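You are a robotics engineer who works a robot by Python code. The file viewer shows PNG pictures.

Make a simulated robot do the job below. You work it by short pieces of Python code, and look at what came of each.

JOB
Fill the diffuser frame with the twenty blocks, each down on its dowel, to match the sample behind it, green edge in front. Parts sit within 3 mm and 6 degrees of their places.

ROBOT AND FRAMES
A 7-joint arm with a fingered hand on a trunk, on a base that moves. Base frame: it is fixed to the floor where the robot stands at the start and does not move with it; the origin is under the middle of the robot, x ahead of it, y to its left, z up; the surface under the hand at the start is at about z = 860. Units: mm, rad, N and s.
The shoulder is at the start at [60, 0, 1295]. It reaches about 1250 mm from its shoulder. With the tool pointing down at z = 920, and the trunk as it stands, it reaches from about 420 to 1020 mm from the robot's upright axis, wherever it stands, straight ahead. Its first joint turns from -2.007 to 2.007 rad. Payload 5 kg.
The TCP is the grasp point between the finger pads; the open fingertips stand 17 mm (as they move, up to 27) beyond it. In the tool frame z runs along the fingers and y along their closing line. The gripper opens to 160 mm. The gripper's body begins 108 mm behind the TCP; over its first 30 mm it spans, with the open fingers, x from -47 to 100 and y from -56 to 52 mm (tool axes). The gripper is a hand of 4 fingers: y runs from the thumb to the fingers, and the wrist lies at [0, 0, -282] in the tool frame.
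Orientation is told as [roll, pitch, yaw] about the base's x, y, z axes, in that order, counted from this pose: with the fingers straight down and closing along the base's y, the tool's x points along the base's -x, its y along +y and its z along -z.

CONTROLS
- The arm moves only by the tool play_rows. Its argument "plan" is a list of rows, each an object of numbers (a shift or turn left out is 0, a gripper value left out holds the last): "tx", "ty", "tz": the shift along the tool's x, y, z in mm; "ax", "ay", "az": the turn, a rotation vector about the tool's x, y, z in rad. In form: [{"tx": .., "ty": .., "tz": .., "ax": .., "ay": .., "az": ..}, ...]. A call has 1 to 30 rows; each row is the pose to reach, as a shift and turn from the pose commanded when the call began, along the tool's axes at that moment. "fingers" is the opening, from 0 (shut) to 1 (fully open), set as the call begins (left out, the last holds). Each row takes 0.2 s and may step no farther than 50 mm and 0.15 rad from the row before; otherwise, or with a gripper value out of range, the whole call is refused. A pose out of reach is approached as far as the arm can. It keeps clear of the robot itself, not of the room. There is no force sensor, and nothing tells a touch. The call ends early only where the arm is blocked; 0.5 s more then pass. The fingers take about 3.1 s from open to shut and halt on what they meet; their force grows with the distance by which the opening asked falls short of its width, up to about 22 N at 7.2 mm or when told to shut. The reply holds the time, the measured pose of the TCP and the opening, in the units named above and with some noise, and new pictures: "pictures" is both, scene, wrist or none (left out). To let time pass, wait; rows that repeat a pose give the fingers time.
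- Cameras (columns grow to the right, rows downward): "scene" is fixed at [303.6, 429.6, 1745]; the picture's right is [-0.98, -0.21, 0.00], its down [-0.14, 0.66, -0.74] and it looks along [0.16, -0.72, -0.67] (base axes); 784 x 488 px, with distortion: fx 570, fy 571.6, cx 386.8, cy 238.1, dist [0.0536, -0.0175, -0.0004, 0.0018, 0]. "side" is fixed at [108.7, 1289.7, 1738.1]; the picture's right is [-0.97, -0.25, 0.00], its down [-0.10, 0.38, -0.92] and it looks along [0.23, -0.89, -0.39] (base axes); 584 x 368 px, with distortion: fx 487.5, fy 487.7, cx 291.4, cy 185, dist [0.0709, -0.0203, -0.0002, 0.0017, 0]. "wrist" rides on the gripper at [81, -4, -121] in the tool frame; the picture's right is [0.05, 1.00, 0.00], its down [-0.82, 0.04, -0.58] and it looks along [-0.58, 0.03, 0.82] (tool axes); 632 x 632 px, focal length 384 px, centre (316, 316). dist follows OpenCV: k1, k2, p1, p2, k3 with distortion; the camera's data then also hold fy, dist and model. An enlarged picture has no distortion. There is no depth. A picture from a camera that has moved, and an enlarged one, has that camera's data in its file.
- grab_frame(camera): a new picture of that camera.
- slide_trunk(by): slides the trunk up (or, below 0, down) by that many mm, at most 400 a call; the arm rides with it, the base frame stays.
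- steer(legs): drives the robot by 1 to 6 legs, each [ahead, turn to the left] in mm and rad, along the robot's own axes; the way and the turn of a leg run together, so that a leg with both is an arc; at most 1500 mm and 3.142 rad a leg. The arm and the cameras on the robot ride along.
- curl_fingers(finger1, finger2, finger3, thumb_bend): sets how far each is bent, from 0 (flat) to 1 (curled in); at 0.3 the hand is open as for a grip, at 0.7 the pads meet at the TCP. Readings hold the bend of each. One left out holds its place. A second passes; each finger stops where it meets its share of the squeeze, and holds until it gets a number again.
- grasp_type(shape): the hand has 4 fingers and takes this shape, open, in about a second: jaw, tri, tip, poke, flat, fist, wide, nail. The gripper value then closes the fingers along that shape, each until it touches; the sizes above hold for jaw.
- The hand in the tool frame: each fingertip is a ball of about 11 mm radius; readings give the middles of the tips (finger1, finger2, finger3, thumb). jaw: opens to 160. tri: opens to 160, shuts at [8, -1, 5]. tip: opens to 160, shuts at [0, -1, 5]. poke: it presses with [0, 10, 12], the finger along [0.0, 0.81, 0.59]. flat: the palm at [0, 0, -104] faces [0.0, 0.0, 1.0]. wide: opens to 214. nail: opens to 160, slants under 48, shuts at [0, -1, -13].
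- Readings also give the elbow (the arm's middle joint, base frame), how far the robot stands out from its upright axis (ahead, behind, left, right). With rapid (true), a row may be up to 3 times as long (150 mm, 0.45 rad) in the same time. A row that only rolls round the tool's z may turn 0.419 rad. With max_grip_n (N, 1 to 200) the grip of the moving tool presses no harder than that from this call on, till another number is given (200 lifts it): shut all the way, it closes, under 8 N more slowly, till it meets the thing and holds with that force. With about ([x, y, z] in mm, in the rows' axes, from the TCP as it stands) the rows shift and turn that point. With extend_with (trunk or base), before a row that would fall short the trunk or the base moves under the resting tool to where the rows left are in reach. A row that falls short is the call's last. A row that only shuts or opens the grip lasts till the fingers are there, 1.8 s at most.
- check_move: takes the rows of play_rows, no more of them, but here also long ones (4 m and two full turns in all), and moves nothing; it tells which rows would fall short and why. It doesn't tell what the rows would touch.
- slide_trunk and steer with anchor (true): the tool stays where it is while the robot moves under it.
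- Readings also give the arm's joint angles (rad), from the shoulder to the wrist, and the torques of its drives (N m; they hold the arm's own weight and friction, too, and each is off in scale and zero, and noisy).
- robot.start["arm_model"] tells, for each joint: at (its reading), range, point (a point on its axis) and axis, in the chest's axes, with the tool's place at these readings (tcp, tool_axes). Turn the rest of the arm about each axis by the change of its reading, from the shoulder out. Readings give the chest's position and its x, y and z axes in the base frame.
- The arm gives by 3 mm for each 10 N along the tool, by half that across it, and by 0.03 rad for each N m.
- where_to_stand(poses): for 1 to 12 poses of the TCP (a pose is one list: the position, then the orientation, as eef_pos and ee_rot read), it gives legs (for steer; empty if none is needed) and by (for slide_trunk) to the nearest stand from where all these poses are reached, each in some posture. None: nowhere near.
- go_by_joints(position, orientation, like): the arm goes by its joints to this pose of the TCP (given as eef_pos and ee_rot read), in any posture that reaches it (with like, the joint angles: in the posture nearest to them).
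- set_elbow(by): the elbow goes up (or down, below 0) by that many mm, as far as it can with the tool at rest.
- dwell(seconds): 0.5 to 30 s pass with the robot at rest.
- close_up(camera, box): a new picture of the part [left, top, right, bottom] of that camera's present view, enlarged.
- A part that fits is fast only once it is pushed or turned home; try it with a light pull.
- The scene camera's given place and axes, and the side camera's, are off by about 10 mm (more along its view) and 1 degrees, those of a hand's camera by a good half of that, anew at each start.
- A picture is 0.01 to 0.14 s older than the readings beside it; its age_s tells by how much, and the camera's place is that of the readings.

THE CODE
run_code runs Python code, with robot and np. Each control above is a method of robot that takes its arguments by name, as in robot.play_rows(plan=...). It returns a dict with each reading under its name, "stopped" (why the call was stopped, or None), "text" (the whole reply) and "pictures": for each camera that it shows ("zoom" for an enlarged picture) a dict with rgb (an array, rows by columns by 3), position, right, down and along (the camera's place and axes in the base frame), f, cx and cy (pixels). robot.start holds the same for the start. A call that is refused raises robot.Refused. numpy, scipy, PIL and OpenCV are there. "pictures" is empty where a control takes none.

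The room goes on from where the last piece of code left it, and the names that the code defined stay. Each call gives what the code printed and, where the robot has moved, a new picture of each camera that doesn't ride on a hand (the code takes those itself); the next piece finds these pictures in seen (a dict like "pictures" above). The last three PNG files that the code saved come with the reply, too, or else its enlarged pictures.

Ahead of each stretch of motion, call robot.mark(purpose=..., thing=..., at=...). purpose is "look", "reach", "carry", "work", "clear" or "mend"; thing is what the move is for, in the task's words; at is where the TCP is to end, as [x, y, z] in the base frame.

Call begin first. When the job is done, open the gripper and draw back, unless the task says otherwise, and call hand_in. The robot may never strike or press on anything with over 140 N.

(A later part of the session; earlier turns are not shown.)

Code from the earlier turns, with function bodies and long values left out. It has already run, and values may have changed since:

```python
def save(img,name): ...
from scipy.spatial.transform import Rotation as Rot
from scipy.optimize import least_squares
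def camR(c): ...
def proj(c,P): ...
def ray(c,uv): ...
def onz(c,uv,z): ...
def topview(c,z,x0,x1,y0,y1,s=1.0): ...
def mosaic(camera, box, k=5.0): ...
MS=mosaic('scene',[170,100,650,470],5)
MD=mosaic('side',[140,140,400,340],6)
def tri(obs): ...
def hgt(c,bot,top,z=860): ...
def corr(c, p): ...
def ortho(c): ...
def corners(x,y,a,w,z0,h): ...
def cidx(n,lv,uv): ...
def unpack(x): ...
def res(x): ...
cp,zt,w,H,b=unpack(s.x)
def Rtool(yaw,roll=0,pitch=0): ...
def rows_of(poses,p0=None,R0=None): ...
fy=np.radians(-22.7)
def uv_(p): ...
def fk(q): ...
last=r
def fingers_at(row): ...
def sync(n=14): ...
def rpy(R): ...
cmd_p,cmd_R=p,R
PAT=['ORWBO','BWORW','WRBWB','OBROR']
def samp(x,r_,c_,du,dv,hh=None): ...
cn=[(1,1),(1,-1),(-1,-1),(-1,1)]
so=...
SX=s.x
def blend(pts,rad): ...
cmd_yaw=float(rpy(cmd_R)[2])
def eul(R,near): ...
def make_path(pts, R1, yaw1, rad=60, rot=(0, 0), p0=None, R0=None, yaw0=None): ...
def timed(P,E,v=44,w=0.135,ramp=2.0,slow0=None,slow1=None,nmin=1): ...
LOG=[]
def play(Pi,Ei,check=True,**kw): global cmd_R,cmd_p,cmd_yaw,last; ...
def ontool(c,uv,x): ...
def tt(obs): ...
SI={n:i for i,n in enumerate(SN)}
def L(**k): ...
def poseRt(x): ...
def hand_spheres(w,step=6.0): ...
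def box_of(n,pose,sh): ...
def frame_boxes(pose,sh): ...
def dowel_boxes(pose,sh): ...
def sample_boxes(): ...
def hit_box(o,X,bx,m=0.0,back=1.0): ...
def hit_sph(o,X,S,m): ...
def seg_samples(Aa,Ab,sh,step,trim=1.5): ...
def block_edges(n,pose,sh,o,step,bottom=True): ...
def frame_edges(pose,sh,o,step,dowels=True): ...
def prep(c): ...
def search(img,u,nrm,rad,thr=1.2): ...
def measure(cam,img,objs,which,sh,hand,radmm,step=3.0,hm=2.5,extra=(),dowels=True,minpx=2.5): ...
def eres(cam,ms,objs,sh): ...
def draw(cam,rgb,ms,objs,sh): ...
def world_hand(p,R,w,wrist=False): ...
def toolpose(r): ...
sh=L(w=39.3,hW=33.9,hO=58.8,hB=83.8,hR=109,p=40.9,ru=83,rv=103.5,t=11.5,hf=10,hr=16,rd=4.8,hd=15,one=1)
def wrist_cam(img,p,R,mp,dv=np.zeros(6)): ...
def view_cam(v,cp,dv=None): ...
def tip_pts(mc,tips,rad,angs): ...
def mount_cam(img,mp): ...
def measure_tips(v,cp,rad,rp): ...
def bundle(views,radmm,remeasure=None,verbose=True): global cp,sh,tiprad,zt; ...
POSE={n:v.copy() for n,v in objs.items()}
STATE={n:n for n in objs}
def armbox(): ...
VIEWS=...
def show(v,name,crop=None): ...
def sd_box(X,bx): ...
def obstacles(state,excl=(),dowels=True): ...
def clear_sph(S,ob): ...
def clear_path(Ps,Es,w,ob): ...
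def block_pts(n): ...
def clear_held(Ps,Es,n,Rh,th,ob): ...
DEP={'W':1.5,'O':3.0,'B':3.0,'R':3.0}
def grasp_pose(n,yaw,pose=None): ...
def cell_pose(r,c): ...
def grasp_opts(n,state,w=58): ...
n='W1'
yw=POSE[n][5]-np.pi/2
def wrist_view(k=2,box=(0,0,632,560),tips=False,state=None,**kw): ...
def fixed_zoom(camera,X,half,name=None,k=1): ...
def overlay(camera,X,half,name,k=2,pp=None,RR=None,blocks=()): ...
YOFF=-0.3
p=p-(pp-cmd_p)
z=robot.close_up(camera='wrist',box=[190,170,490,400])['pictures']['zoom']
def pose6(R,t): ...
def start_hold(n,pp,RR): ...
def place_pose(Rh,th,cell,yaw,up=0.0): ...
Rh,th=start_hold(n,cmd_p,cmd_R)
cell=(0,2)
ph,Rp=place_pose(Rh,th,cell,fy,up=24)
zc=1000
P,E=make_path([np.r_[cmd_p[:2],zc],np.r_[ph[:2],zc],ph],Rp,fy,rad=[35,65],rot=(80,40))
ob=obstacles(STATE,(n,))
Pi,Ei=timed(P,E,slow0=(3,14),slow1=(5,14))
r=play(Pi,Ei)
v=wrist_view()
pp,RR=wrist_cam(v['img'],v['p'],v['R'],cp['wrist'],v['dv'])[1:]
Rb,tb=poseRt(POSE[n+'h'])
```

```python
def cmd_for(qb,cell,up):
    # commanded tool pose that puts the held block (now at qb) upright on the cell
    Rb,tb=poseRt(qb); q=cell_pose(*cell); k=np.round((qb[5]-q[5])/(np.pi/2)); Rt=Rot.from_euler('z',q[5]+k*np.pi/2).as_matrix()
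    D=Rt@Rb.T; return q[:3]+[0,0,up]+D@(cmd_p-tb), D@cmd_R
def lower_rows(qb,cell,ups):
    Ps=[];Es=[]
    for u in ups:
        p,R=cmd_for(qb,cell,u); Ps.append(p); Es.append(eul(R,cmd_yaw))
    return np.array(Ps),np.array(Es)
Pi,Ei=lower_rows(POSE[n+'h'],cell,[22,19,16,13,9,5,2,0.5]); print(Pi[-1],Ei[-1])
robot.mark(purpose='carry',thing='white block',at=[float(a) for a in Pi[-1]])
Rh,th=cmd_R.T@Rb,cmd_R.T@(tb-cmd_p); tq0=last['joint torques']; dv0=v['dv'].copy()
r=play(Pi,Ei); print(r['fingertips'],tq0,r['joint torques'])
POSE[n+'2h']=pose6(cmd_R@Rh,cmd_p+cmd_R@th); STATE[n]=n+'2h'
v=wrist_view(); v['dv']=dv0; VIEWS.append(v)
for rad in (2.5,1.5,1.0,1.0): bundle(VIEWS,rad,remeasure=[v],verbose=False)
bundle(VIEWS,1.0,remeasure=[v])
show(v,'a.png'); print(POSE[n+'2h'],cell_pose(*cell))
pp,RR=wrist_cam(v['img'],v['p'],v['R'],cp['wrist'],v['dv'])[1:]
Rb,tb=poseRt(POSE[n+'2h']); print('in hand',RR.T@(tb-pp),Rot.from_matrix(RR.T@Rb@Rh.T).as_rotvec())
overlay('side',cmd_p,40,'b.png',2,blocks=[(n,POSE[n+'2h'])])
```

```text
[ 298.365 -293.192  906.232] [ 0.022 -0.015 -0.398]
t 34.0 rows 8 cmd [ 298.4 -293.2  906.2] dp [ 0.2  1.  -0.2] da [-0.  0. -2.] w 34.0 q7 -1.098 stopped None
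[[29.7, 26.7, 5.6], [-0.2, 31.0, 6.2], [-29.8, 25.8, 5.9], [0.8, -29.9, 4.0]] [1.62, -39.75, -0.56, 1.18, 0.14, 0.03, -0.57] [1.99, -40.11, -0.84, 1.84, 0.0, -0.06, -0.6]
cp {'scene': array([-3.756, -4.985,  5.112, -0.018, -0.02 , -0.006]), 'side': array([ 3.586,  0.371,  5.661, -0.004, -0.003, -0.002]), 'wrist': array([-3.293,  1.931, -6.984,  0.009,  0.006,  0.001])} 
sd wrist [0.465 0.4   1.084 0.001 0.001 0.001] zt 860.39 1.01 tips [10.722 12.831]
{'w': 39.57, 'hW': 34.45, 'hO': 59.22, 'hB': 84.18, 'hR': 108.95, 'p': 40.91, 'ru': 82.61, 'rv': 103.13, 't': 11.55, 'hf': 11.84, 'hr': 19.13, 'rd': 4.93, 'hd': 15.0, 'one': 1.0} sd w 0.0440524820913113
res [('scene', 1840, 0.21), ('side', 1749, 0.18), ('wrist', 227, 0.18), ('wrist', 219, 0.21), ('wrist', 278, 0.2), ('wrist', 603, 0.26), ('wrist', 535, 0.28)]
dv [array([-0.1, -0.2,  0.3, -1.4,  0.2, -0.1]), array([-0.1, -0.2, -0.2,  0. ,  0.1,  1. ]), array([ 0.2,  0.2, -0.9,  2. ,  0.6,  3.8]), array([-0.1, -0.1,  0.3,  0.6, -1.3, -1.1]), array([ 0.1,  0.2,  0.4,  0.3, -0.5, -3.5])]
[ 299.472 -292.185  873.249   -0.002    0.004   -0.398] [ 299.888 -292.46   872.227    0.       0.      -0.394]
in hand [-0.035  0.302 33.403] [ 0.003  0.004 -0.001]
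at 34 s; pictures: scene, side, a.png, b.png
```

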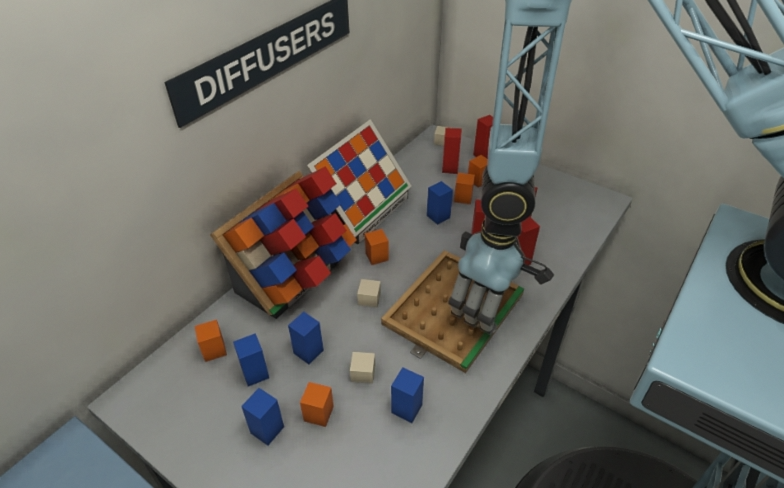

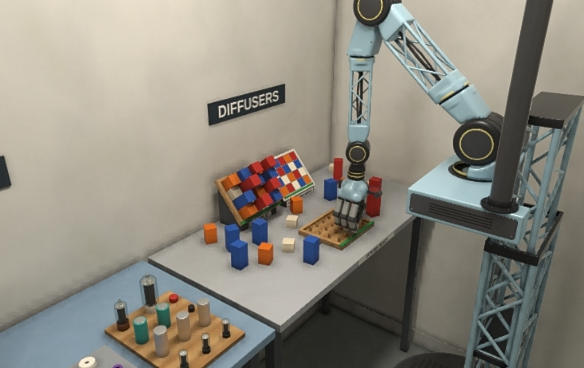

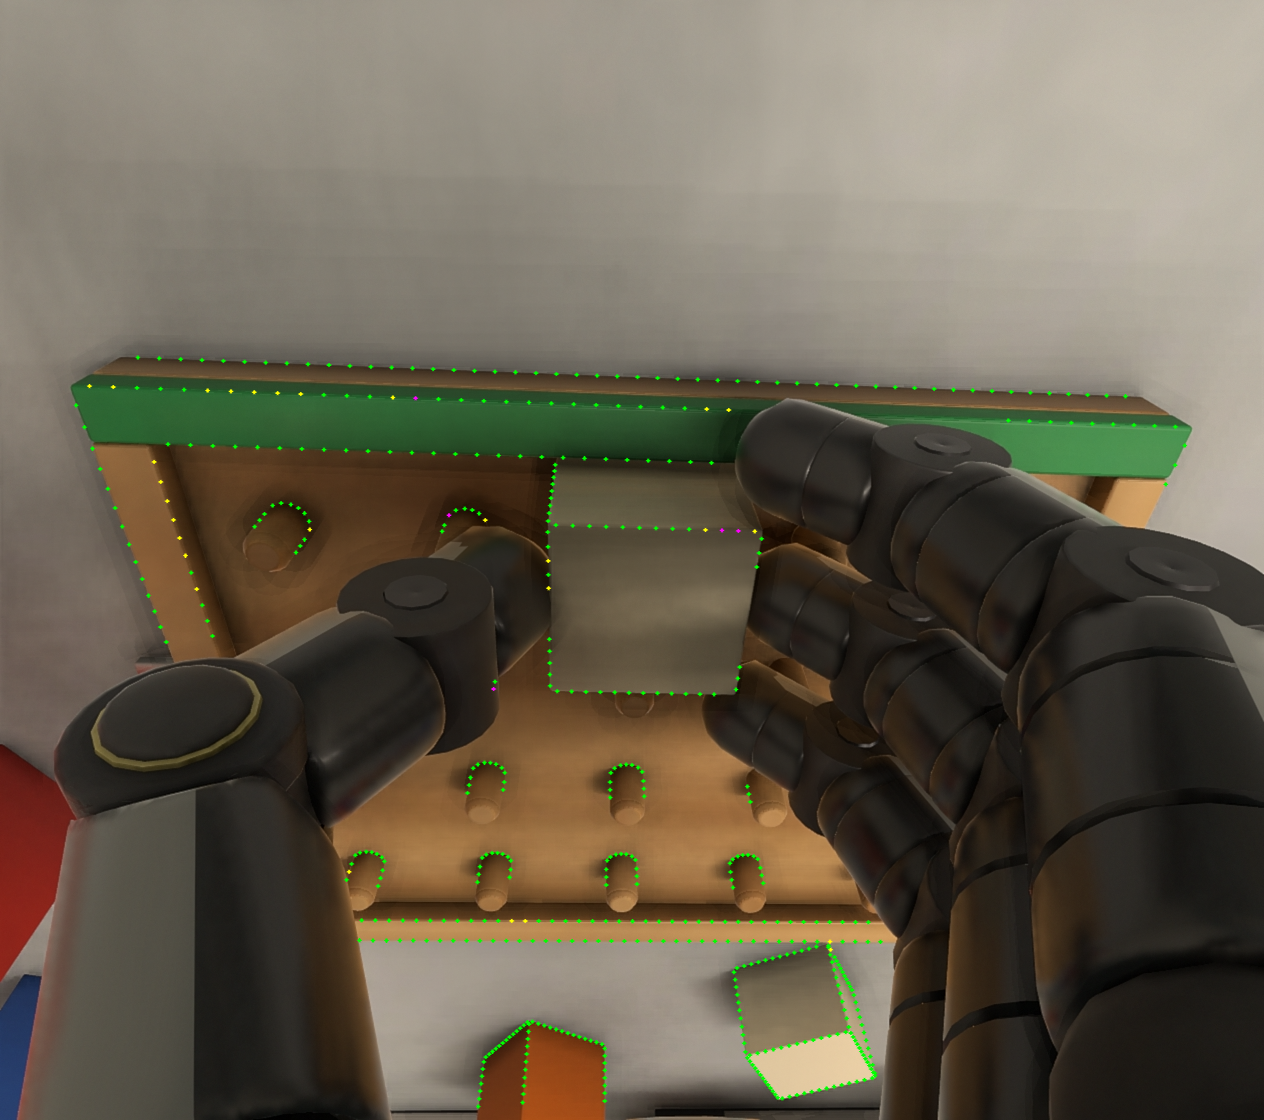

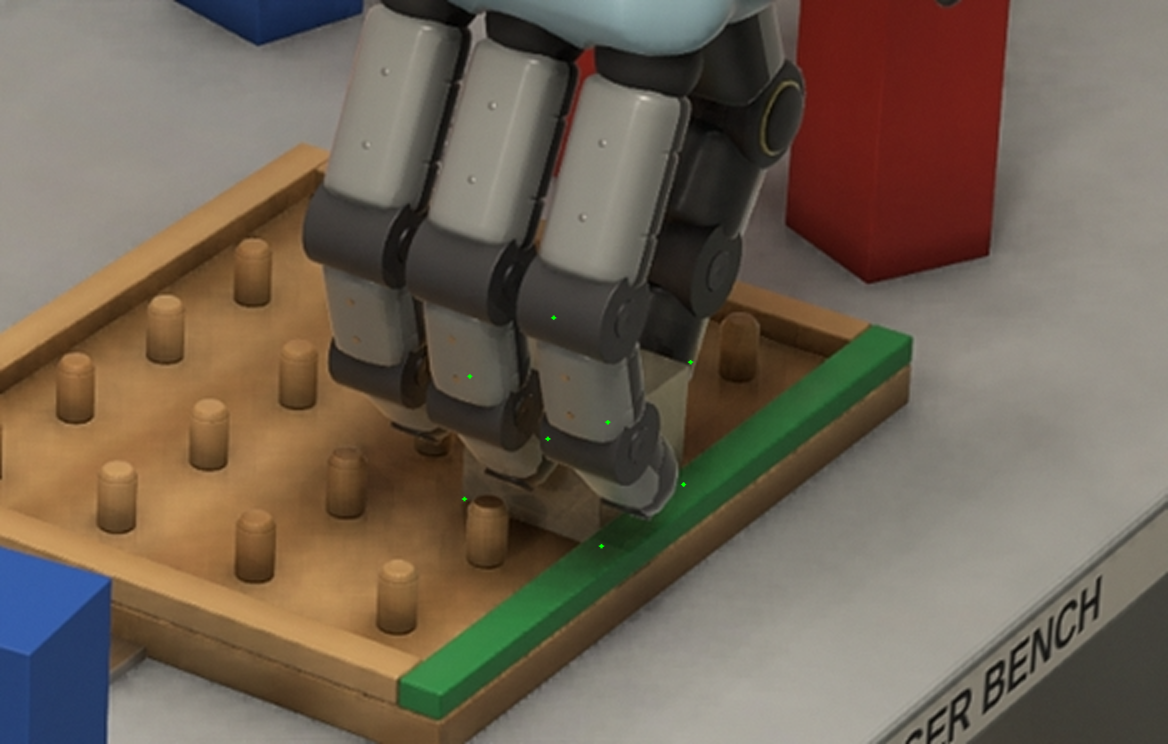

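```python
def local_fit(v,free,rads=(2.5,1.5,1.0,0.8),prior=None,tips=False):
    """fit the view's own pose and the 6-dof poses of the blocks in free (names)"""
    for rad in rads:
        ob={k:POSE[q] for k,q in v['state'].items()}
        ms=[m for m in measure(view_cam(v,cp),v['img']['g'],ob,[k for k in ob if k not in v.get('skip',())],sh,v['hand'],rad,step=v.get('step',3)) if len(m[1])>=6]
        x0=np.r_[v['dv'],np.ravel([ob[k] for k in free])]
        if rad==rads[0]: xp=np.r_[np.zeros(6),x0[6:]]
        sg=np.r_[.7,.7,.7,.003,.003,.004,np.tile([3,3,3,.03,.03,.05] if prior is None else prior,len(free))]
        def f(x):
            o2=dict(ob); o2.update({k:x[6+6*i:12+6*i] for i,k in enumerate(free)})
            return eres(view_cam(v,cp,x[:6]),ms,o2,sh)
        x=x0.copy()
        for it in range(4):
            r=f(x); J=np.array([(f(x+1e-5*e)-r)/1e-5 for e in np.eye(len(x))]).T
            sc=max(0.7,1.5*np.median(abs(r))); wt=0.5/(1+(r/sc)**2); Hm=J.T@(J*wt[:,None])+np.diag(1/sg**2)
            x-=np.linalg.solve(Hm,J.T@(wt*r)+(x-xp)/sg**2)
        v['dv']=x[:6].copy(); v['ms']=ms
        for i,k in enumerate(free): POSE[v['state'][k]]=x[6+6*i:12+6*i].copy()
    r=f(x); own=np.concatenate([[m[0]]*len(m[1]) for m in ms]); sd=np.sqrt(np.diag(np.linalg.inv(Hm)))
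    print('fit: n',len(r),'med',np.median(abs(r)).round(2),'dv',(v['dv']*[1,1,1,1e3,1e3,1e3]).round(1),[(k,int((own==k).sum()),float(np.mean(abs(r[own==k])<1.2).round(2)),(sd[6+6*i:12+6*i]*[1,1,1,1e3,1e3,1e3]).round(1).tolist()) for i,k in enumerate(free)])
    return wrist_cam(v['img'],v['p'],v['R'],cp['wrist'],v['dv'])[1:]
def rel_cell(q,cell):
    c=cell_pose(*cell); Rf=poseRt(c)[0]; Rb,tb=poseRt(q); k=np.round((q[5]-c[5])/(np.pi/2))
    D=Rf.T@Rb@Rot.from_euler('z',-k*np.pi/2).as_matrix()
    return (Rf.T@(tb-c[:3])).round(2),np.degrees(Rot.from_matrix(D).as_rotvec()).round(2)
def look_held(n,Rh,th,cell,dv0=None,name='a.png',rads=(2.5,1.5,1.0,0.8)):
    key='%s_%dh'%(n,len(LOG)); STATE[n]=key
    v=wrist_view()
    if dv0 is not None: v['dv']=dv0.copy()
    pp,RR=wrist_cam(v['img'],v['p'],v['R'],cp['wrist'],v['dv'])[1:]
    POSE[key]=pose6(RR@Rh,pp+RR@th)
    pp,RR=local_fit(v,[n],rads)
    Rb,tb=poseRt(POSE[key]); Rh2,th2=RR.T@Rb,RR.T@(tb-pp)
    print(n,'rel cell',cell,*rel_cell(POSE[key],cell),'| in hand',th2.round(2),'moved',(th2-th).round(2),np.degrees(Rot.from_matrix(Rh2@Rh.T).as_rotvec()).round(2))
    if name: show(v,name,np.s_[250:1050,150:1150])
    return v,Rh2,th2
Rh,th=RR.T@Rb,RR.T@(tb-pp); q_low=POSE[STATE[n]].copy(); p_low=cmd_p.copy(); e_low=eul(cmd_R,cmd_yaw)
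robot.mark(purpose='work',thing='white block (press it home on its dowel)',at=[float(a) for a in p_low-[0,0,4]])
r=play(np.array([p_low-[0,0,2],p_low-[0,0,4]]),np.array([e_low]*2)); print(r['joint torques'],r['fingertips'])
v,Rh,th=look_held(n,Rh,th,cell,v['dv']+[0,0,2,0,0,0])
```

```text
t 34.8 rows 2 cmd [ 298.4 -293.2  902.2] dp [ 0.2 -0.1  0.7] da [-0.  0. -2.] w 34.1 q7 -1.098 stopped None
[1.32, -38.8, -0.9, 2.0, -0.07, -0.29, -0.61] [[29.7, 26.7, 5.6], [-0.2, 31.0, 6.2], [-29.8, 25.8, 5.9], [0.2, -29.3, 3.4]]
fit: n 531 med 0.28 dv [ 0.5  0.1  1.4 -0.1 -0.4 -3.5] [('W1', 58, 0.93, [0.3, 0.3, 0.3, 7.3, 5.9, 4.5])]
W1 rel cell (0, 2) [-0.61  0.21  0.61] [ 0.07  1.   -0.37] | in hand [ 0.5   0.47 30.85] moved [ 0.54  0.16 -2.56] [-0.22  0.79  0.19]
at 35 s; pictures: scene, side, a.png
```

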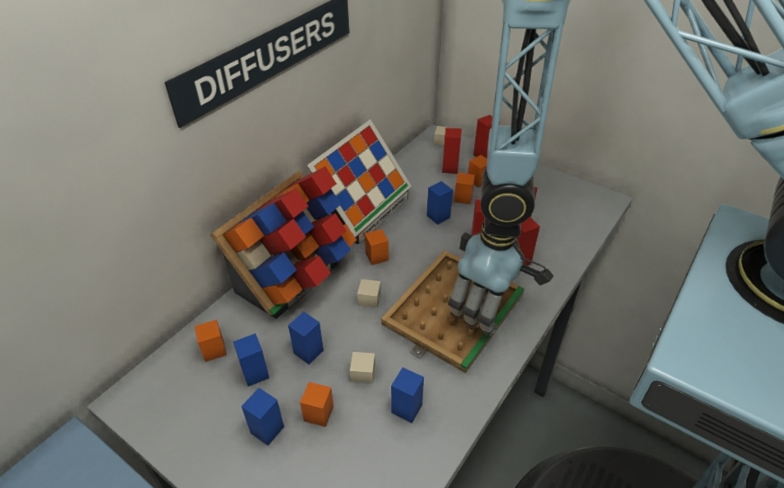

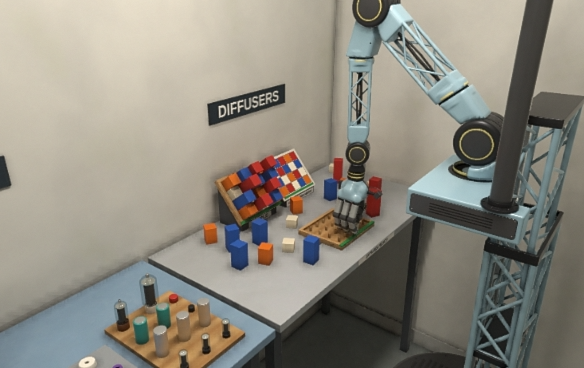

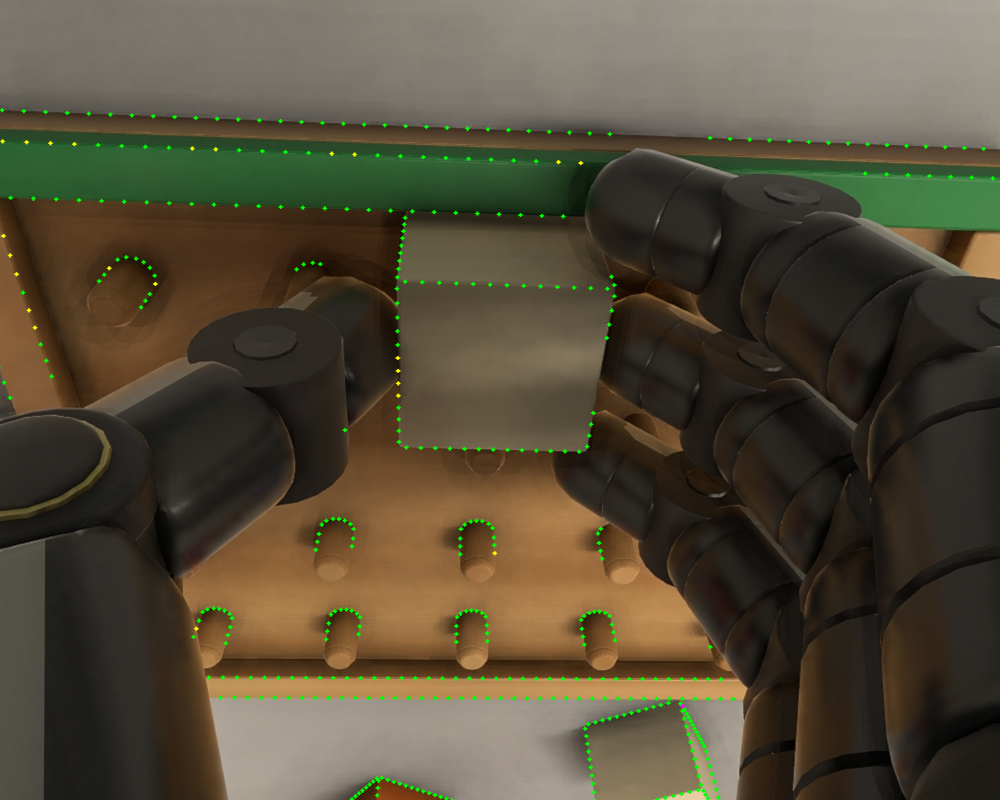

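```python
src4=r'''
def dense(p0,e0,Pi,Ei,smooth=True):
    X=np.c_[np.r_[[p0],Pi],np.r_[[e0],Ei]]; t=np.arange(0,len(X)-1+1e-6,1/3); Y=np.c_[[np.interp(t,np.arange(len(X)),X[:,k]) for k in range(6)]].T
    if smooth:
        Yp=np.r_[[Y[0]]*2,Y,[Y[-1]]*2]; Y=sum(Yp[i:i+len(Y)] for i in range(5))/5
    return Y[:,:3],Y[:,3:]
def prof(Ps,Es,w,ob,held=None):
    S0_,_=hand_spheres(w,8); out=[]; B=None if held is None else block_pts(held[0])@held[1].T+held[2]
    for p,e in zip(Ps,Es):
        R=Rtool(e[2],e[0],e[1]); S=S0_.copy(); S[:,:3]=S[:,:3]@R.T+p; d=clear_sph(S,ob)
        if B is not None: d=min(d,clear_sph(np.c_[B@R.T+p,np.zeros(len(B))],ob),key=lambda a:a[0])
        out.append(d)
    return out
def plan_move(p1,R1,yaw1,w,ob,held=None,p0=None,R0=None,yaw0=None,slow0=(3,14),slow1=(6,12),margin=14,vias=(None,),zs=None,v=46,wr=0.14,verbose=True,rots=None):
    p0=cmd_p if p0 is None else p0; R0=cmd_R if R0 is None else R0; yaw0=cmd_yaw if yaw0 is None else yaw0
    e0=eul(R0,yaw0); e1=eul(R1,yaw1); up=np.arange(0,160,12)
    c0=min(d[0] for d in prof([p0+[0,0,z] for z in up],[e0]*len(up),w,ob,held)); c1=min(d[0] for d in prof([p1+[0,0,z] for z in up],[e1]*len(up),w,ob,held))
    cands=[]; zlo=max(p0[2],p1[2])+25
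    for via in vias:
      for zc in (np.arange(zlo,1190,12) if zs is None else zs):
        for rad in ((90,90),(55,90),(90,55),(55,55),(30,60),(60,30),(30,30)):
            h0,h1=zc-p0[2],zc-p1[2]; r0=min(rad[0],h0-12); r1=min(rad[1],h1-14)
            pts=[np.r_[p0[:2],zc]]+([] if via is None else [np.r_[via,zc]])+[np.r_[p1[:2],zc],p1]
            for fr in (rots or (0.0,0.7)):
                P,E=make_path(pts,R1,yaw1,rad=[r0]+([] if via is None else [150])+[r1],rot=(h0-r0+fr*r0,h1-r1+fr*r1),p0=p0,R0=R0,yaw0=yaw0)
                Pi,Ei=timed(P,E,v=v,w=wr,slow0=slow0,slow1=slow1)
                cands.append((len(Pi)+0.02*(zc-zlo)-0.008*(r0+r1)+0.2*fr,Pi,Ei,zc,rad,via,fr))
    cands.sort(key=lambda a:a[0]); S0_,_=hand_spheres(w,8); B=None if held is None else block_pts(held[0])@held[1].T+held[2]
    lastbad=0.5
    for sc,Pi,Ei,zc,rad,via,fr in cands:
        Ps,Es=dense(p0,e0,Pi,Ei); d0=np.linalg.norm(Ps[:,:2]-p0[:2],axis=1)+70*abs(Es[:,2]-e0[2]); d1=np.linalg.norm(Ps[:,:2]-p1[:2],axis=1)+70*abs(Es[:,2]-e1[2])
        req=np.minimum(margin,np.minimum(min(c0,8)-0.7+0.35*d0,min(c1,8)-0.7+0.35*d1)); ok=True; worst=(1e9,None)
        order=np.argsort(abs(np.linspace(0,1,len(Ps))-lastbad))
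        for i in np.r_[order[:3],order[3::4],np.setdiff1d(order[3:],order[3::4])]:
            R=Rtool(Es[i,2],Es[i,0],Es[i,1]); S=S0_.copy(); S[:,:3]=S[:,:3]@R.T+Ps[i]; d=clear_sph(S,ob)
            if B is not None and d[0]>=req[i]: d=min(d,clear_sph(np.c_[B@R.T+Ps[i],np.zeros(len(B))],ob),key=lambda a:a[0])
            if d[0]<req[i]: ok=False; lastbad=i/len(Ps); break
            if min(d0[i],d1[i])>25 and d[0]<worst[0]: worst=d
        if ok:
            if verbose: print('plan rows',len(Pi),'zc',round(zc),rad,via,fr,'ends',c0,c1,'mid',worst)
            return Pi,Ei
    raise RuntimeError('no path')
def near_list(n,yaw,w,state=None,tilt=None):
    st=STATE if state is None else state; ob=obstacles(st,(n,)); p,R=grasp_pose(n,yaw,POSE[st[n]]); S0_,_=hand_spheres(w); out={}
    for z in np.arange(0,200,8):
        S=S0_.copy(); S[:,:3]=S[:,:3]@R.T+p+[0,0,z]
        for k,bx in ob.items():
            d=(sd_box(S[:,:3],bx)-S[:,3]).min()
            if d<out.get(k,(1e9,))[0]: out[k]=(round(float(d),1),int(z))
    return sorted(out.items(),key=lambda a:a[1])[:4]
def yaw_near(n,deg): 
    a=POSE[STATE[n]][5]; return a+np.round((np.radians(deg)-a)/(np.pi/2))*np.pi/2
'''
exec(src4); open('lib4.py','w').write(src4)
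POSE['W1f']=cell_pose(0,2); STATE['W1']='W1f'; PLACED={'W1':(0,2)}
for nn,d in (('W3',4),('W3',-176),('W4',17),('W5',-2),('W5',-92),('W2',8),('W2',-82),('W2',-172)): print(nn,d,near_list(nn,yaw_near(nn,d),52))
```

```text
W3 4 [('sample8', (3.3, 0)), ('rim2', (5.9, 0)), ('rim3', (16.0, 0)), ('sample1', (17.9, 0))]
W3 -176 [('sample8', (-2.7, 0)), ('sample3', (-0.1, 64)), ('sample4', (2.9, 0)), ('sample11', (7.9, 16))]
W4 17 [('R4', (30.0, 16)), ('O5', (37.8, 0)), ('R2', (52.0, 0)), ('O4', (65.3, 32))]
W5 -2 [('wallB', (13.9, 0)), ('R1', (19.5, 16)), ('wallR', (20.0, 0)), ('R2', (43.1, 0))]
W5 -92 [('wallB', (-6.3, 192)), ('R2', (29.8, 16)), ('wallR', (34.3, 192)), ('R1', (36.8, 0))]
W2 8 [('O1', (3.1, 0)), ('B4', (15.3, 0)), ('rim2', (56.7, 0)), ('rim3', (56.7, 0))]
W2 -82 [('B3', (4.8, 0)), ('O1', (22.9, 0)), ('B4', (23.1, 0)), ('sample1', (60.7, 24))]
W2 -172 [('O1', (30.3, 0)), ('B3', (37.4, 40)), ('rim3', (38.5, 0)), ('B4', (42.1, 0))]
at 35 s; pictures: none, as the robot has not moved
```

```python
SC=corr(MS,cp['scene']); SD=corr(MD,cp['side'])
so=[(SC if i<4 else SD,rc,ps) for i,(c,rc,ps) in enumerate(so)]
HH={k:sh[SI['h'+k]] for k in 'WOBR'}
s=least_squares(lambda x:np.ravel([proj(c,samp(x,*rc,*k))[0]-p for c,rc,ps in so for k,p in zip(cn,ps)]),SX); print(SX,s.x,s.fun.std()); SX=s.x
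_hs=hand_spheres
import functools
@functools.lru_cache(None)
def _hs2(w,step):
    S,nf=_hs(w,step); d=(w-61)/2; ex=[]
    for x in (-39,39):   # knuckle cylinder ends
        for y,z,rr in ((59+d*.75,-14,11),(67+d*.35,-55,12)):
            for a in np.arange(0,6.28,.785): ex.append([x,y+(rr-4)*np.cos(a),z+(rr-4)*np.sin(a),4.5])
    for x in (-9,9):
        for y,z,rr in ((-54-d*.8,-14,12),(-70-d*.2,-55,14)):
            for a in np.arange(0,6.28,.785): ex.append([x,y+(rr-4)*np.cos(a),z+(rr-4)*np.sin(a),4.5])
    for x in (-37,-23,-7,7,23,37): ex.append([x,39+d,16,3.5])
    pal=[[x,y,z,8] for x in (-39,-10,15,42) for y in (-48,-25,0,22,44) for z in (-116,-138,-160) if x in(-39,42) or y in(-48,44)]
    return np.r_[S[:nf],ex,S[nf:],pal],nf
def hand_spheres(w,step=6.0):
    S,nf=_hs2(round(float(w),0),step); return S.copy(),nf
def grasp_pose(n,yaw,pose=None,tilt=(0,0),dep=None):
    q=POSE[STATE[n]] if pose is None else pose; R=Rtool(yaw)@Rot.from_rotvec([tilt[0],tilt[1],0]).as_matrix()
    c=np.array([q[0],q[1],q[2]+sh[SI['h'+n[0]]]-(DEP[n[0]] if dep is None else dep)-5])   # middle between the pads
    return c-R@[0,YOFF,5],R
def near_list(n,yaw,w,state=None,tilt=(0,0)):
    st=STATE if state is None else state; ob=obstacles(st,(n,)); p,R=grasp_pose(n,yaw,POSE[st[n]],tilt); S0_,_=hand_spheres(w); out={}
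    for z in np.arange(0,200,8):
        S=S0_.copy(); S[:,:3]=S[:,:3]@R.T+p+[0,0,z]
        for k,bx in ob.items():
            d=(sd_box(S[:,:3],bx)-S[:,3]).min()
            if d<out.get(k,(1e9,))[0]: out[k]=(round(float(d),1),int(z))
    return sorted(out.items(),key=lambda a:a[1])[:4]
DEP['W']=1.5
for t in (0,-.05,-.07,-.09): print(t,near_list('W3',yaw_near('W3',4),52,tilt=(0,t)))
```

```text
[734.073  51.194 918.801   0.876] [733.561  50.615 919.639   0.87 ] 1.9961272003172037
0 [('sample8', (3.1, 0)), ('rim2', (6.0, 0)), ('rim3', (16.3, 0)), ('sample1', (17.7, 0))]
-0.05 [('rim2', (5.5, 0)), ('sample8', (8.6, 0)), ('rim3', (15.3, 0)), ('sample1', (18.7, 64))]
-0.07 [('rim2', (5.1, 0)), ('sample8', (10.9, 0)), ('rim3', (14.9, 0)), ('sample1', (19.1, 64))]
-0.09 [('rim2', (4.7, 0)), ('sample8', (13.3, 0)), ('rim3', (14.5, 0)), ('sample1', (19.5, 64))]
at 35 s; pictures: none, as the robot has not moved
```

```python
NAME={'W':'white block','O':'orange block','B':'blue block','R':'red block'}
WOPEN=52; OFFS=np.zeros(3)
def go_pick(n,deg,tilt=(0,0),rise=(1.5,4.5),wopen=WOPEN,above=0,dry=False,**kw):
    global yw,TILT
    yw=yaw_near(n,deg); TILT=tilt; p,R=grasp_pose(n,yw,tilt=tilt); p=p+[0,0,above]; e0=eul(cmd_R,cmd_yaw)
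    pre=np.array([cmd_p+[0,0,z] for z in rise]); ob=obstacles(STATE)
    Pi,Ei=plan_move(p,R,yw,wopen,ob,p0=pre[-1],slow0=(0,22),**kw)
    if dry: return
    robot.mark(purpose='clear',thing=NAME[CUR[0]]+' (let go on its dowel), then on to the next '+NAME[n[0]],at=[float(a) for a in p]) if False else None
    robot.mark(purpose='reach',thing=NAME[n[0]],at=[float(a) for a in p])
    return play(np.r_[pre,Pi],np.r_[[e0]*len(pre),Ei],fingers=wopen/160)
def look_pick(n,name='a.png',rads=(3,2,1.2,0.8)):
    v=wrist_view(); q0=POSE[STATE[n]].copy()
    pp,RR=local_fit(v,[n],rads,prior=[1.5,1.5,.01,1e-4,1e-4,.02]); q=POSE[STATE[n]]
    print(n,'moved',(q-q0)[:2].round(2),np.degrees(q[5]-q0[5]).round(2),'top in tool',((q[:3]+[0,0,sh[SI['h'+n[0]]]]-pp)@RR).round(2),'yaw err',np.degrees(yaw_near(n,np.degrees(yw))-eul(RR,yw)[2]).round(2))
    if name: show(v,name)
    return v,pp,RR
CUR='W1'; n='W3'
go_pick(n,4,tilt=(0,-.06),rise=(2.5,6))
v,pp,RR=look_pick(n); VIEWS.append(v)
def check_placed(names=None,name='b.png',cams=('scene','side'),hand=True):
    names=names or list(PLACED); X=cell_pose(1.5,2)[:3]+[0,0,40]; vs=[]
    for cam,half in (('scene',98),('side',62)):
        if cam in cams: vs.append(dict(kind=cam,img=fixed_zoom(cam,X,half),state=dict(STATE),hand=world_hand(cmd_p,cmd_R,last['width'])))
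    out={}
    for k in names:
        q=POSE[STATE[k]].copy(); qp=cell_pose(*PLACED[k]); qp[5]+=np.round((q[5]-qp[5])/(np.pi/2))*np.pi/2
        for rad in (2,1.2,0.9):
            ob={a:POSE[b_] for a,b_ in STATE.items()}; ob[k]=q
            mss=[measure(view_cam(v_,cp),v_['img']['g'],ob,[k],sh,v_['hand'],rad,step=2,hm=4) for v_ in vs]
            def f(x):
                qq=np.array([x[0],x[1],x[2],0,0,x[3]]); return np.r_[np.concatenate([eres(view_cam(v_,cp),ms,{k:qq},sh) for v_,ms in zip(vs,mss)]),(x-qp[[0,1,2,5]])/[2,2,3,.05]]
            s=least_squares(f,q[[0,1,2,5]],loss='cauchy',f_scale=0.7,x_scale=[1,1,1,.03]); q=np.array([*s.x[:3],0,0,s.x[3]])
        sd=np.sqrt(np.diag(np.linalg.pinv(s.jac.T@s.jac)))*0.5; t,a=rel_cell(q,PLACED[k]); out[k]=q
        print(' placed',k,PLACED[k],t,'yaw',a[2],'n',len(s.fun)-4,'inl',np.mean(abs(s.fun)<1).round(2),'sd',sd[:3].round(2))
    if name: save(vs[0]['img']['rgb'],name)
    return out
check_placed();
```

```text
plan rows 10 zc 933 (90, 90) None 0.0 ends 2.1 5.0 mid (12.3, 'W1')
t 37.5 rows 12 cmd [ 526.  -304.3  893.3] dp [-1.   0.8  0.6] da [ 0. -1.  3.] w 51.7 q7 -1.415 stopped None
fit: n 152 med 0.26 dv [-0.4  0.1  0.8 -0.2  0.9  4.4] [('W3', 87, 0.9, [0.1, 0.1, 0.0, 0.1, 0.1, 3.4])]
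W3 moved [-0.14 -0.21] -0.1 top in tool [-0.76 -0.62 -0.64] yaw err -0.35
 placed W1 (0, 2) [-0.01  0.36  0.24] yaw 0.15 n 268 inl 0.99 sd [0.03 0.13 0.12]
at 38 s; pictures: scene, side, a.png, b.png
```

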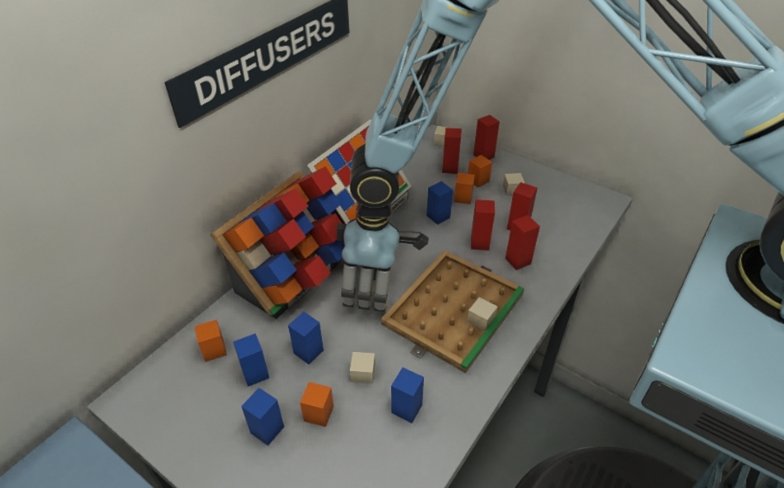

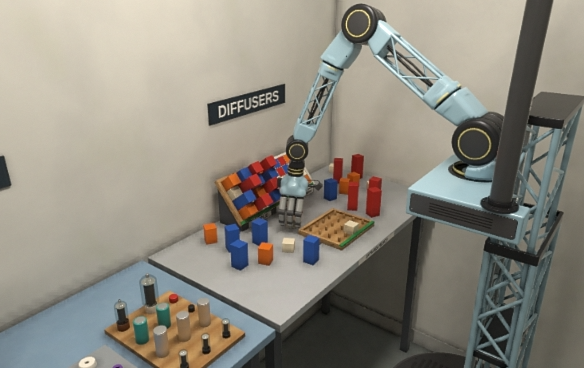

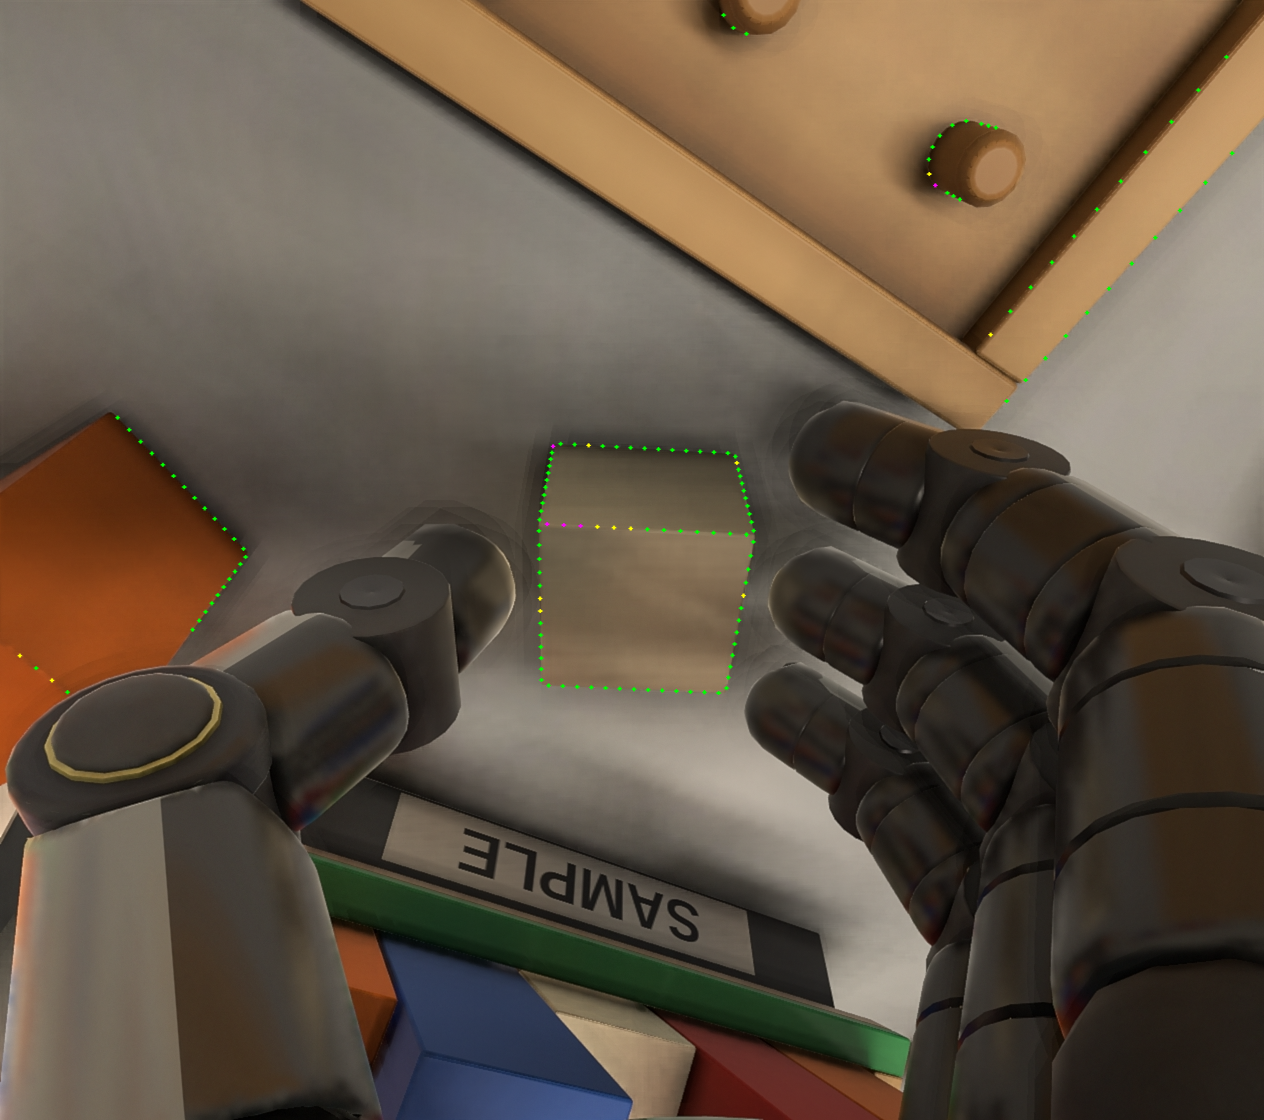

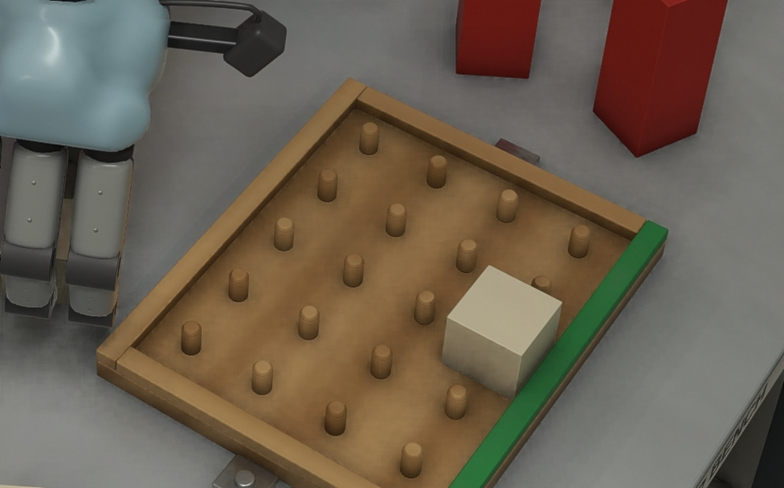

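```python
GRIP=0.205
def close_on(n,pp,RR,grip=None):
    global Rh,th
    p,R=grasp_pose(n,yaw_near(n,np.degrees(yw)),tilt=TILT); D=R@RR.T; pc=cmd_p+(p-pp); Rc=D@cmd_R; e=eul(Rc,cmd_yaw)
    assert np.linalg.norm(p-pp)<4.5,(p-pp)
    robot.mark(purpose='reach',thing=NAME[n[0]],at=[float(a) for a in pc])
    r=play(np.array([pc]*3),np.array([e]*3),fingers=GRIP if grip is None else grip)
    Rh,th=start_hold(n,p,R); print(r['fingertips'])
def hover_up(cell):
    hs=[sh[SI['h'+k[0]]] for k,c in PLACED.items() if max(abs(c[0]-cell[0]),abs(c[1]-cell[1]))==1]
    return max(hs+[15])+8
def carry(n,cell,deg,dry=False,**kw):
    assert PAT[cell[0]][cell[1]]==n[0] and cell not in PLACED.values()
    ya=POSE['F'][5]; ya+=np.round((np.radians(deg)-ya)/(np.pi/2))*np.pi/2
    Rb=Rh.copy()
    ph,Rp=place_pose(Rb,th,cell,ya,up=hover_up(cell)); ob=obstacles(STATE,(n,))
    pf,_=place_pose(Rb,th,cell,ya,up=0); print('hand clearance at the seat',clear_path([pf],[eul(Rp,ya)],46,ob))
    Pi,Ei=plan_move(ph,Rp,ya,38,ob,held=(n,Rh,th),**kw)
    if dry: return
    robot.mark(purpose='carry',thing=NAME[n[0]],at=[float(a) for a in ph])
    r=play(Pi,Ei); print(r['fingertips'])
def hover_look(n,cell,name='a.png'):
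    global v,Rh,th
    v,Rh,th=look_held(n,Rh,th,cell,name=name,rads=(4,2.5,1.5,1.0,0.8))
close_on(n,pp,RR); cell=(1,1); carry(n,cell,-22); hover_look(n,cell); VIEWS.append(v)
overlay('side',cmd_p,40,'b.png',2,blocks=[(n,POSE[STATE[n]])])
```

```text
t 38.6 rows 3 cmd [ 526.5 -304.6  892.5] dp [-1.   1.2  1.3] da [ 2. -1. -1.] w 35.6 q7 -1.408 stopped None
[[29.3, 27.4, 6.0], [-0.7, 29.2, 6.8], [-30.3, 27.0, 5.1], [0.0, -28.0, 4.4]]
hand clearance at the seat (-0.0, 'dowel12', 0)
plan rows 10 zc 973 (90, 90) None 0.0 ends 7.8 8.2 mid (39.8, 'sample1')
t 41.1 rows 10 cmd [ 353.2 -270.   947.6] dp [-0.3  0.1 -0.7] da [1. 4. 2.] w 34.2 q7 -1.009 stopped None
[[29.3, 27.4, 6.0], [-0.7, 29.2, 6.8], [-30.1, 28.5, 6.4], [-0.3, -29.7, 4.2]]
fit: n 514 med 0.33 dv [-0.5 -0.6  0.6  0.6  1.1  5.2] [('W3', 65, 0.91, [0.2, 0.2, 0.3, 6.2, 4.1, 4.7])]
W3 rel cell (1, 1) [-0.4   0.22 43.16] [-0.96  0.56  0.41] | in hand [ 1.6   0.53 32.83] moved [-0.08  0.83 -0.07] [ 0.96  0.5  -0.17]
at 41 s; pictures: scene, side, a.png, b.png
```

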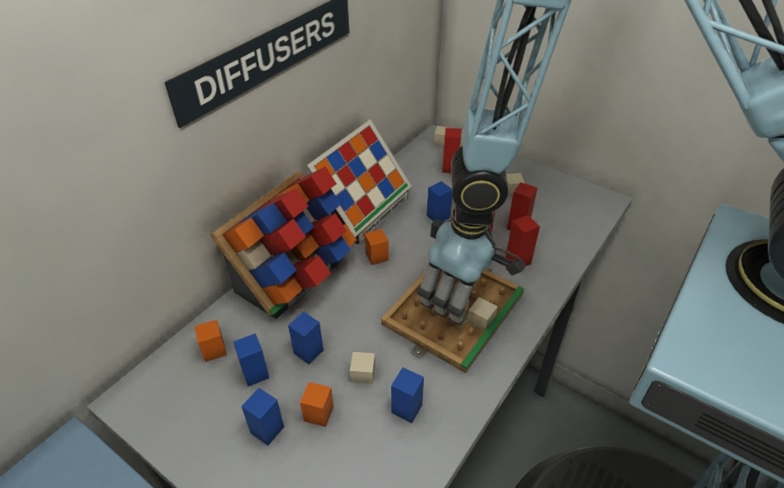

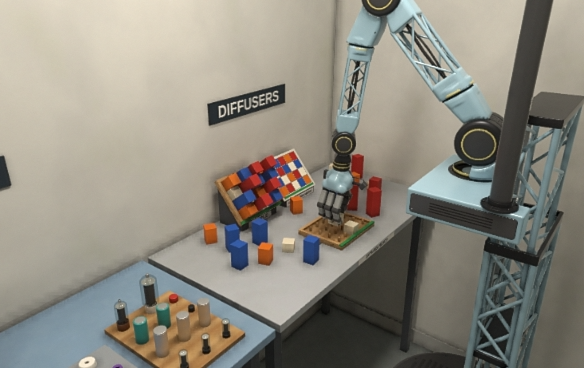

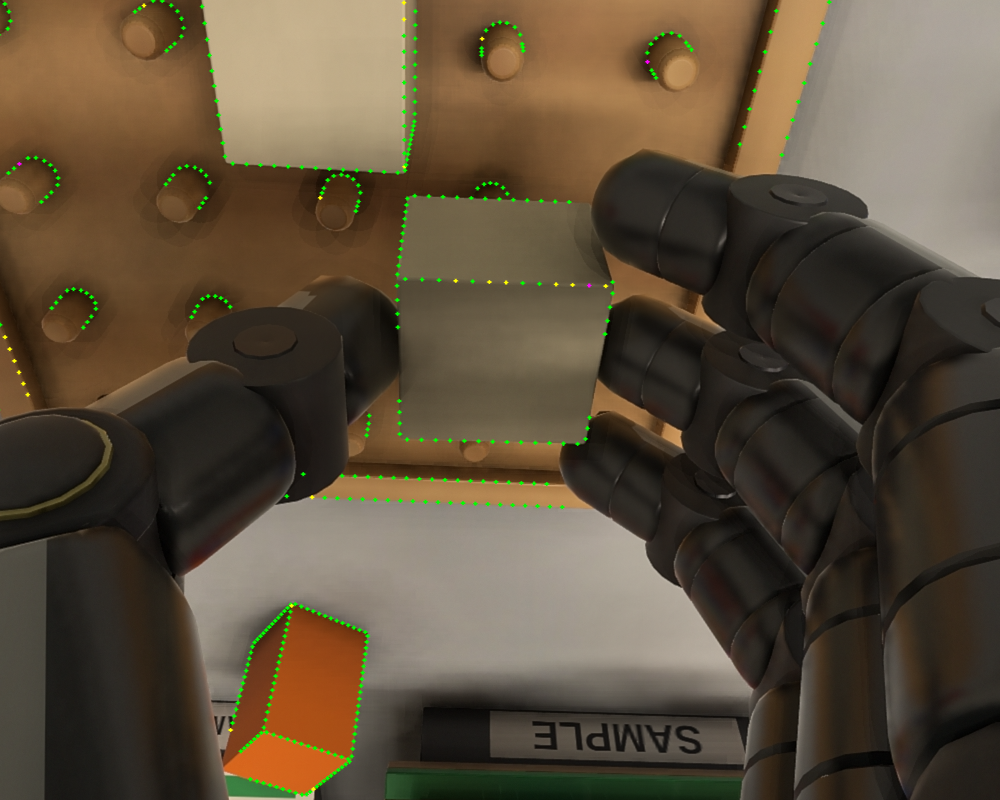

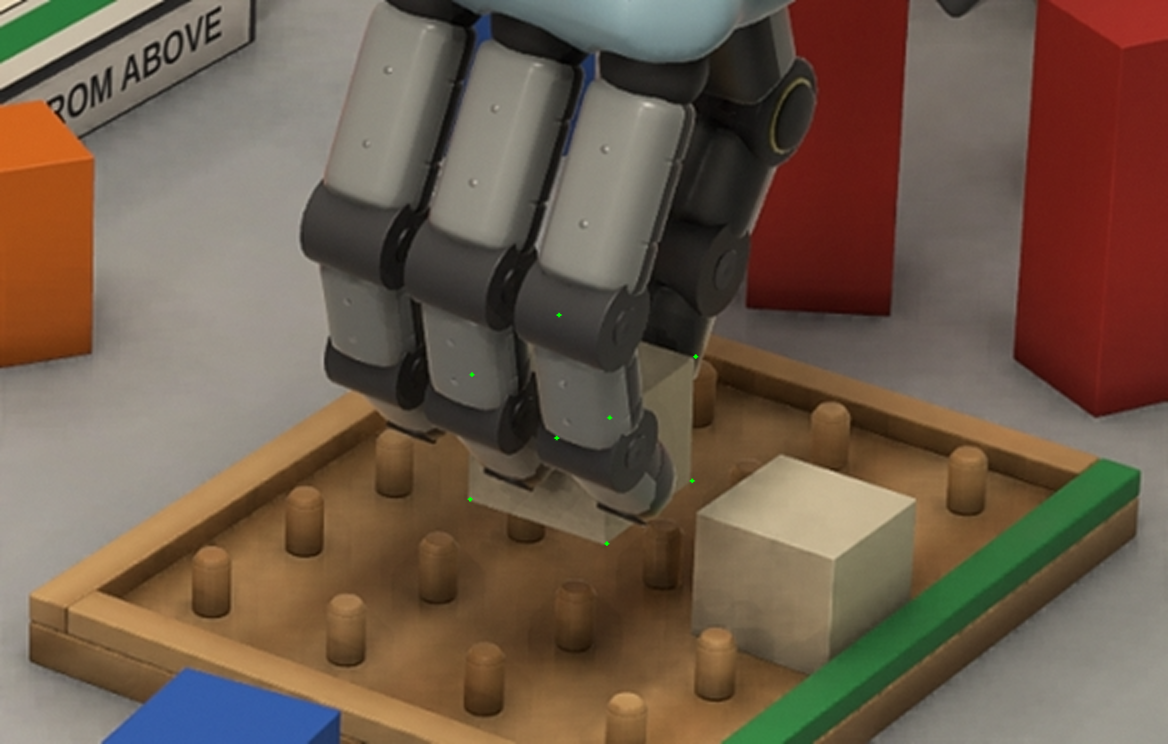

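```python
def lower(n,cell,end=0.0,name='b.png'):
    global v,Rh,th
    q=POSE[STATE[n]]; t,a=rel_cell(q,cell); h=t[2]; assert abs(t[:2]).max()<6 and abs(a).max()<5,(t,a)
    H=hover_up(cell)-8; big=abs(t[:2]).max()>1.2 or abs(a).max()>1.5
    ups=[h-2.5,H+3,H-1] if big else [h-3,H+0.5]
    z=ups[-1]; st=5
    while z>19.5+2:
        st=min(st+4,16); rem=z-17; st=min(st,max(rem*0.55,5)); z=max(z-st,17)
        if z<19.5: z=17
        ups.append(z)
    ups+=[u for u in (12.5,7.5,3) if u<ups[-1]-2]+[end]
    Pi,Ei=lower_rows(q,cell,ups); dv0=v['dv'].copy()
    robot.mark(purpose='carry',thing=NAME[n[0]],at=[float(a) for a in Pi[-1]])
    play(Pi,Ei); v,Rh,th=look_held(n,Rh,th,cell,dv0=dv0,name=name)
    t,a=rel_cell(POSE[STATE[n]],cell); assert t[2]<2.0 and abs(t[:2]).max()<1.8,'not seated'
def release(n,cell,rise=(0.8,3.0)):
    e0=eul(cmd_R,cmd_yaw); Pi=np.array([cmd_p+[0,0,z] for z in rise])
    robot.mark(purpose='clear',thing=NAME[n[0]],at=[float(a) for a in Pi[-1]])
    play(Pi,np.array([e0]*len(Pi)),fingers=WOPEN/160)
    POSE[n+'f']=cell_pose(*cell); STATE[n]=n+'f'; PLACED[n]=cell
def go_pick(n,deg,tilt=(0,0),above=0,dry=False,**kw):
    global yw,TILT
    yw=yaw_near(n,deg); TILT=tilt; p,R=grasp_pose(n,yw,tilt=tilt); p=p+[0,0,above]
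    Pi,Ei=plan_move(p,R,yw,WOPEN,obstacles(STATE),slow0=(2,18),**kw)
    if dry: return
    robot.mark(purpose='reach',thing=NAME[n[0]],at=[float(a) for a in p])
    return play(Pi,Ei)
lower(n,cell,end=0.3); release(n,cell)
n='W4'; go_pick(n,17); v,pp,RR=look_pick(n); VIEWS.append(v); check_placed(name='c.png');
```

```text
t 43.2 rows 8 cmd [ 353.  -270.7  904.8] dp [ 0.2 -0.6  0.4] da [-1.  3.  3.] w 33.3 q7 -1.002 stopped None
fit: n 425 med 0.37 dv [ 0.1 -0.5  0.5  0.9  1.5  4. ] [('W3', 63, 0.94, [0.2, 0.2, 0.3, 6.5, 3.6, 5.0])]
W3 rel cell (1, 1) [0.03 0.   0.38] [-0.19  0.83  0.25] | in hand [ 1.91  0.21 32.55] moved [ 0.31 -0.32 -0.28] [ 0.18  0.8  -0.32]
t 45.1 rows 2 cmd [ 353.  -270.7  907.8] dp [ 1.5 -0.5 -0.5] da [-1.  3.  3.] w 53.6 q7 -1.002 stopped None
plan rows 18 zc 1005 (90, 90) None 0.0 ends -0.6 5.0 mid (14.3, 'R4')
t 49.0 rows 18 cmd [ 271.4 -724.6  893.3] dp [ 0.6 -1.3 -0.5] da [ 6. -5. -5.] w 52.5 q7 -2.407 stopped None
fit: n 399 med 0.34 dv [ 0.4 -0.8 -0.1  4.9 -2.1 -3.5] [('W4', 87, 0.97, [0.1, 0.1, 0.0, 0.1, 0.1, 3.4])]
W4 moved [ 0.12 -0.31] 0.04 top in tool [ 0.82 -0.55 -1.59] yaw err 0.25
 placed W1 (0, 2) [-0.01  0.29  0.24] yaw 0.21 n 268 inl 0.98 sd [0.03 0.13 0.12]
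 placed W3 (1, 1) [0.31 0.26 0.11] yaw 0.73 n 320 inl 0.95 sd [0.03 0.11 0.11]
at 49 s; pictures: scene, side, b.png, a.png, c.png
```

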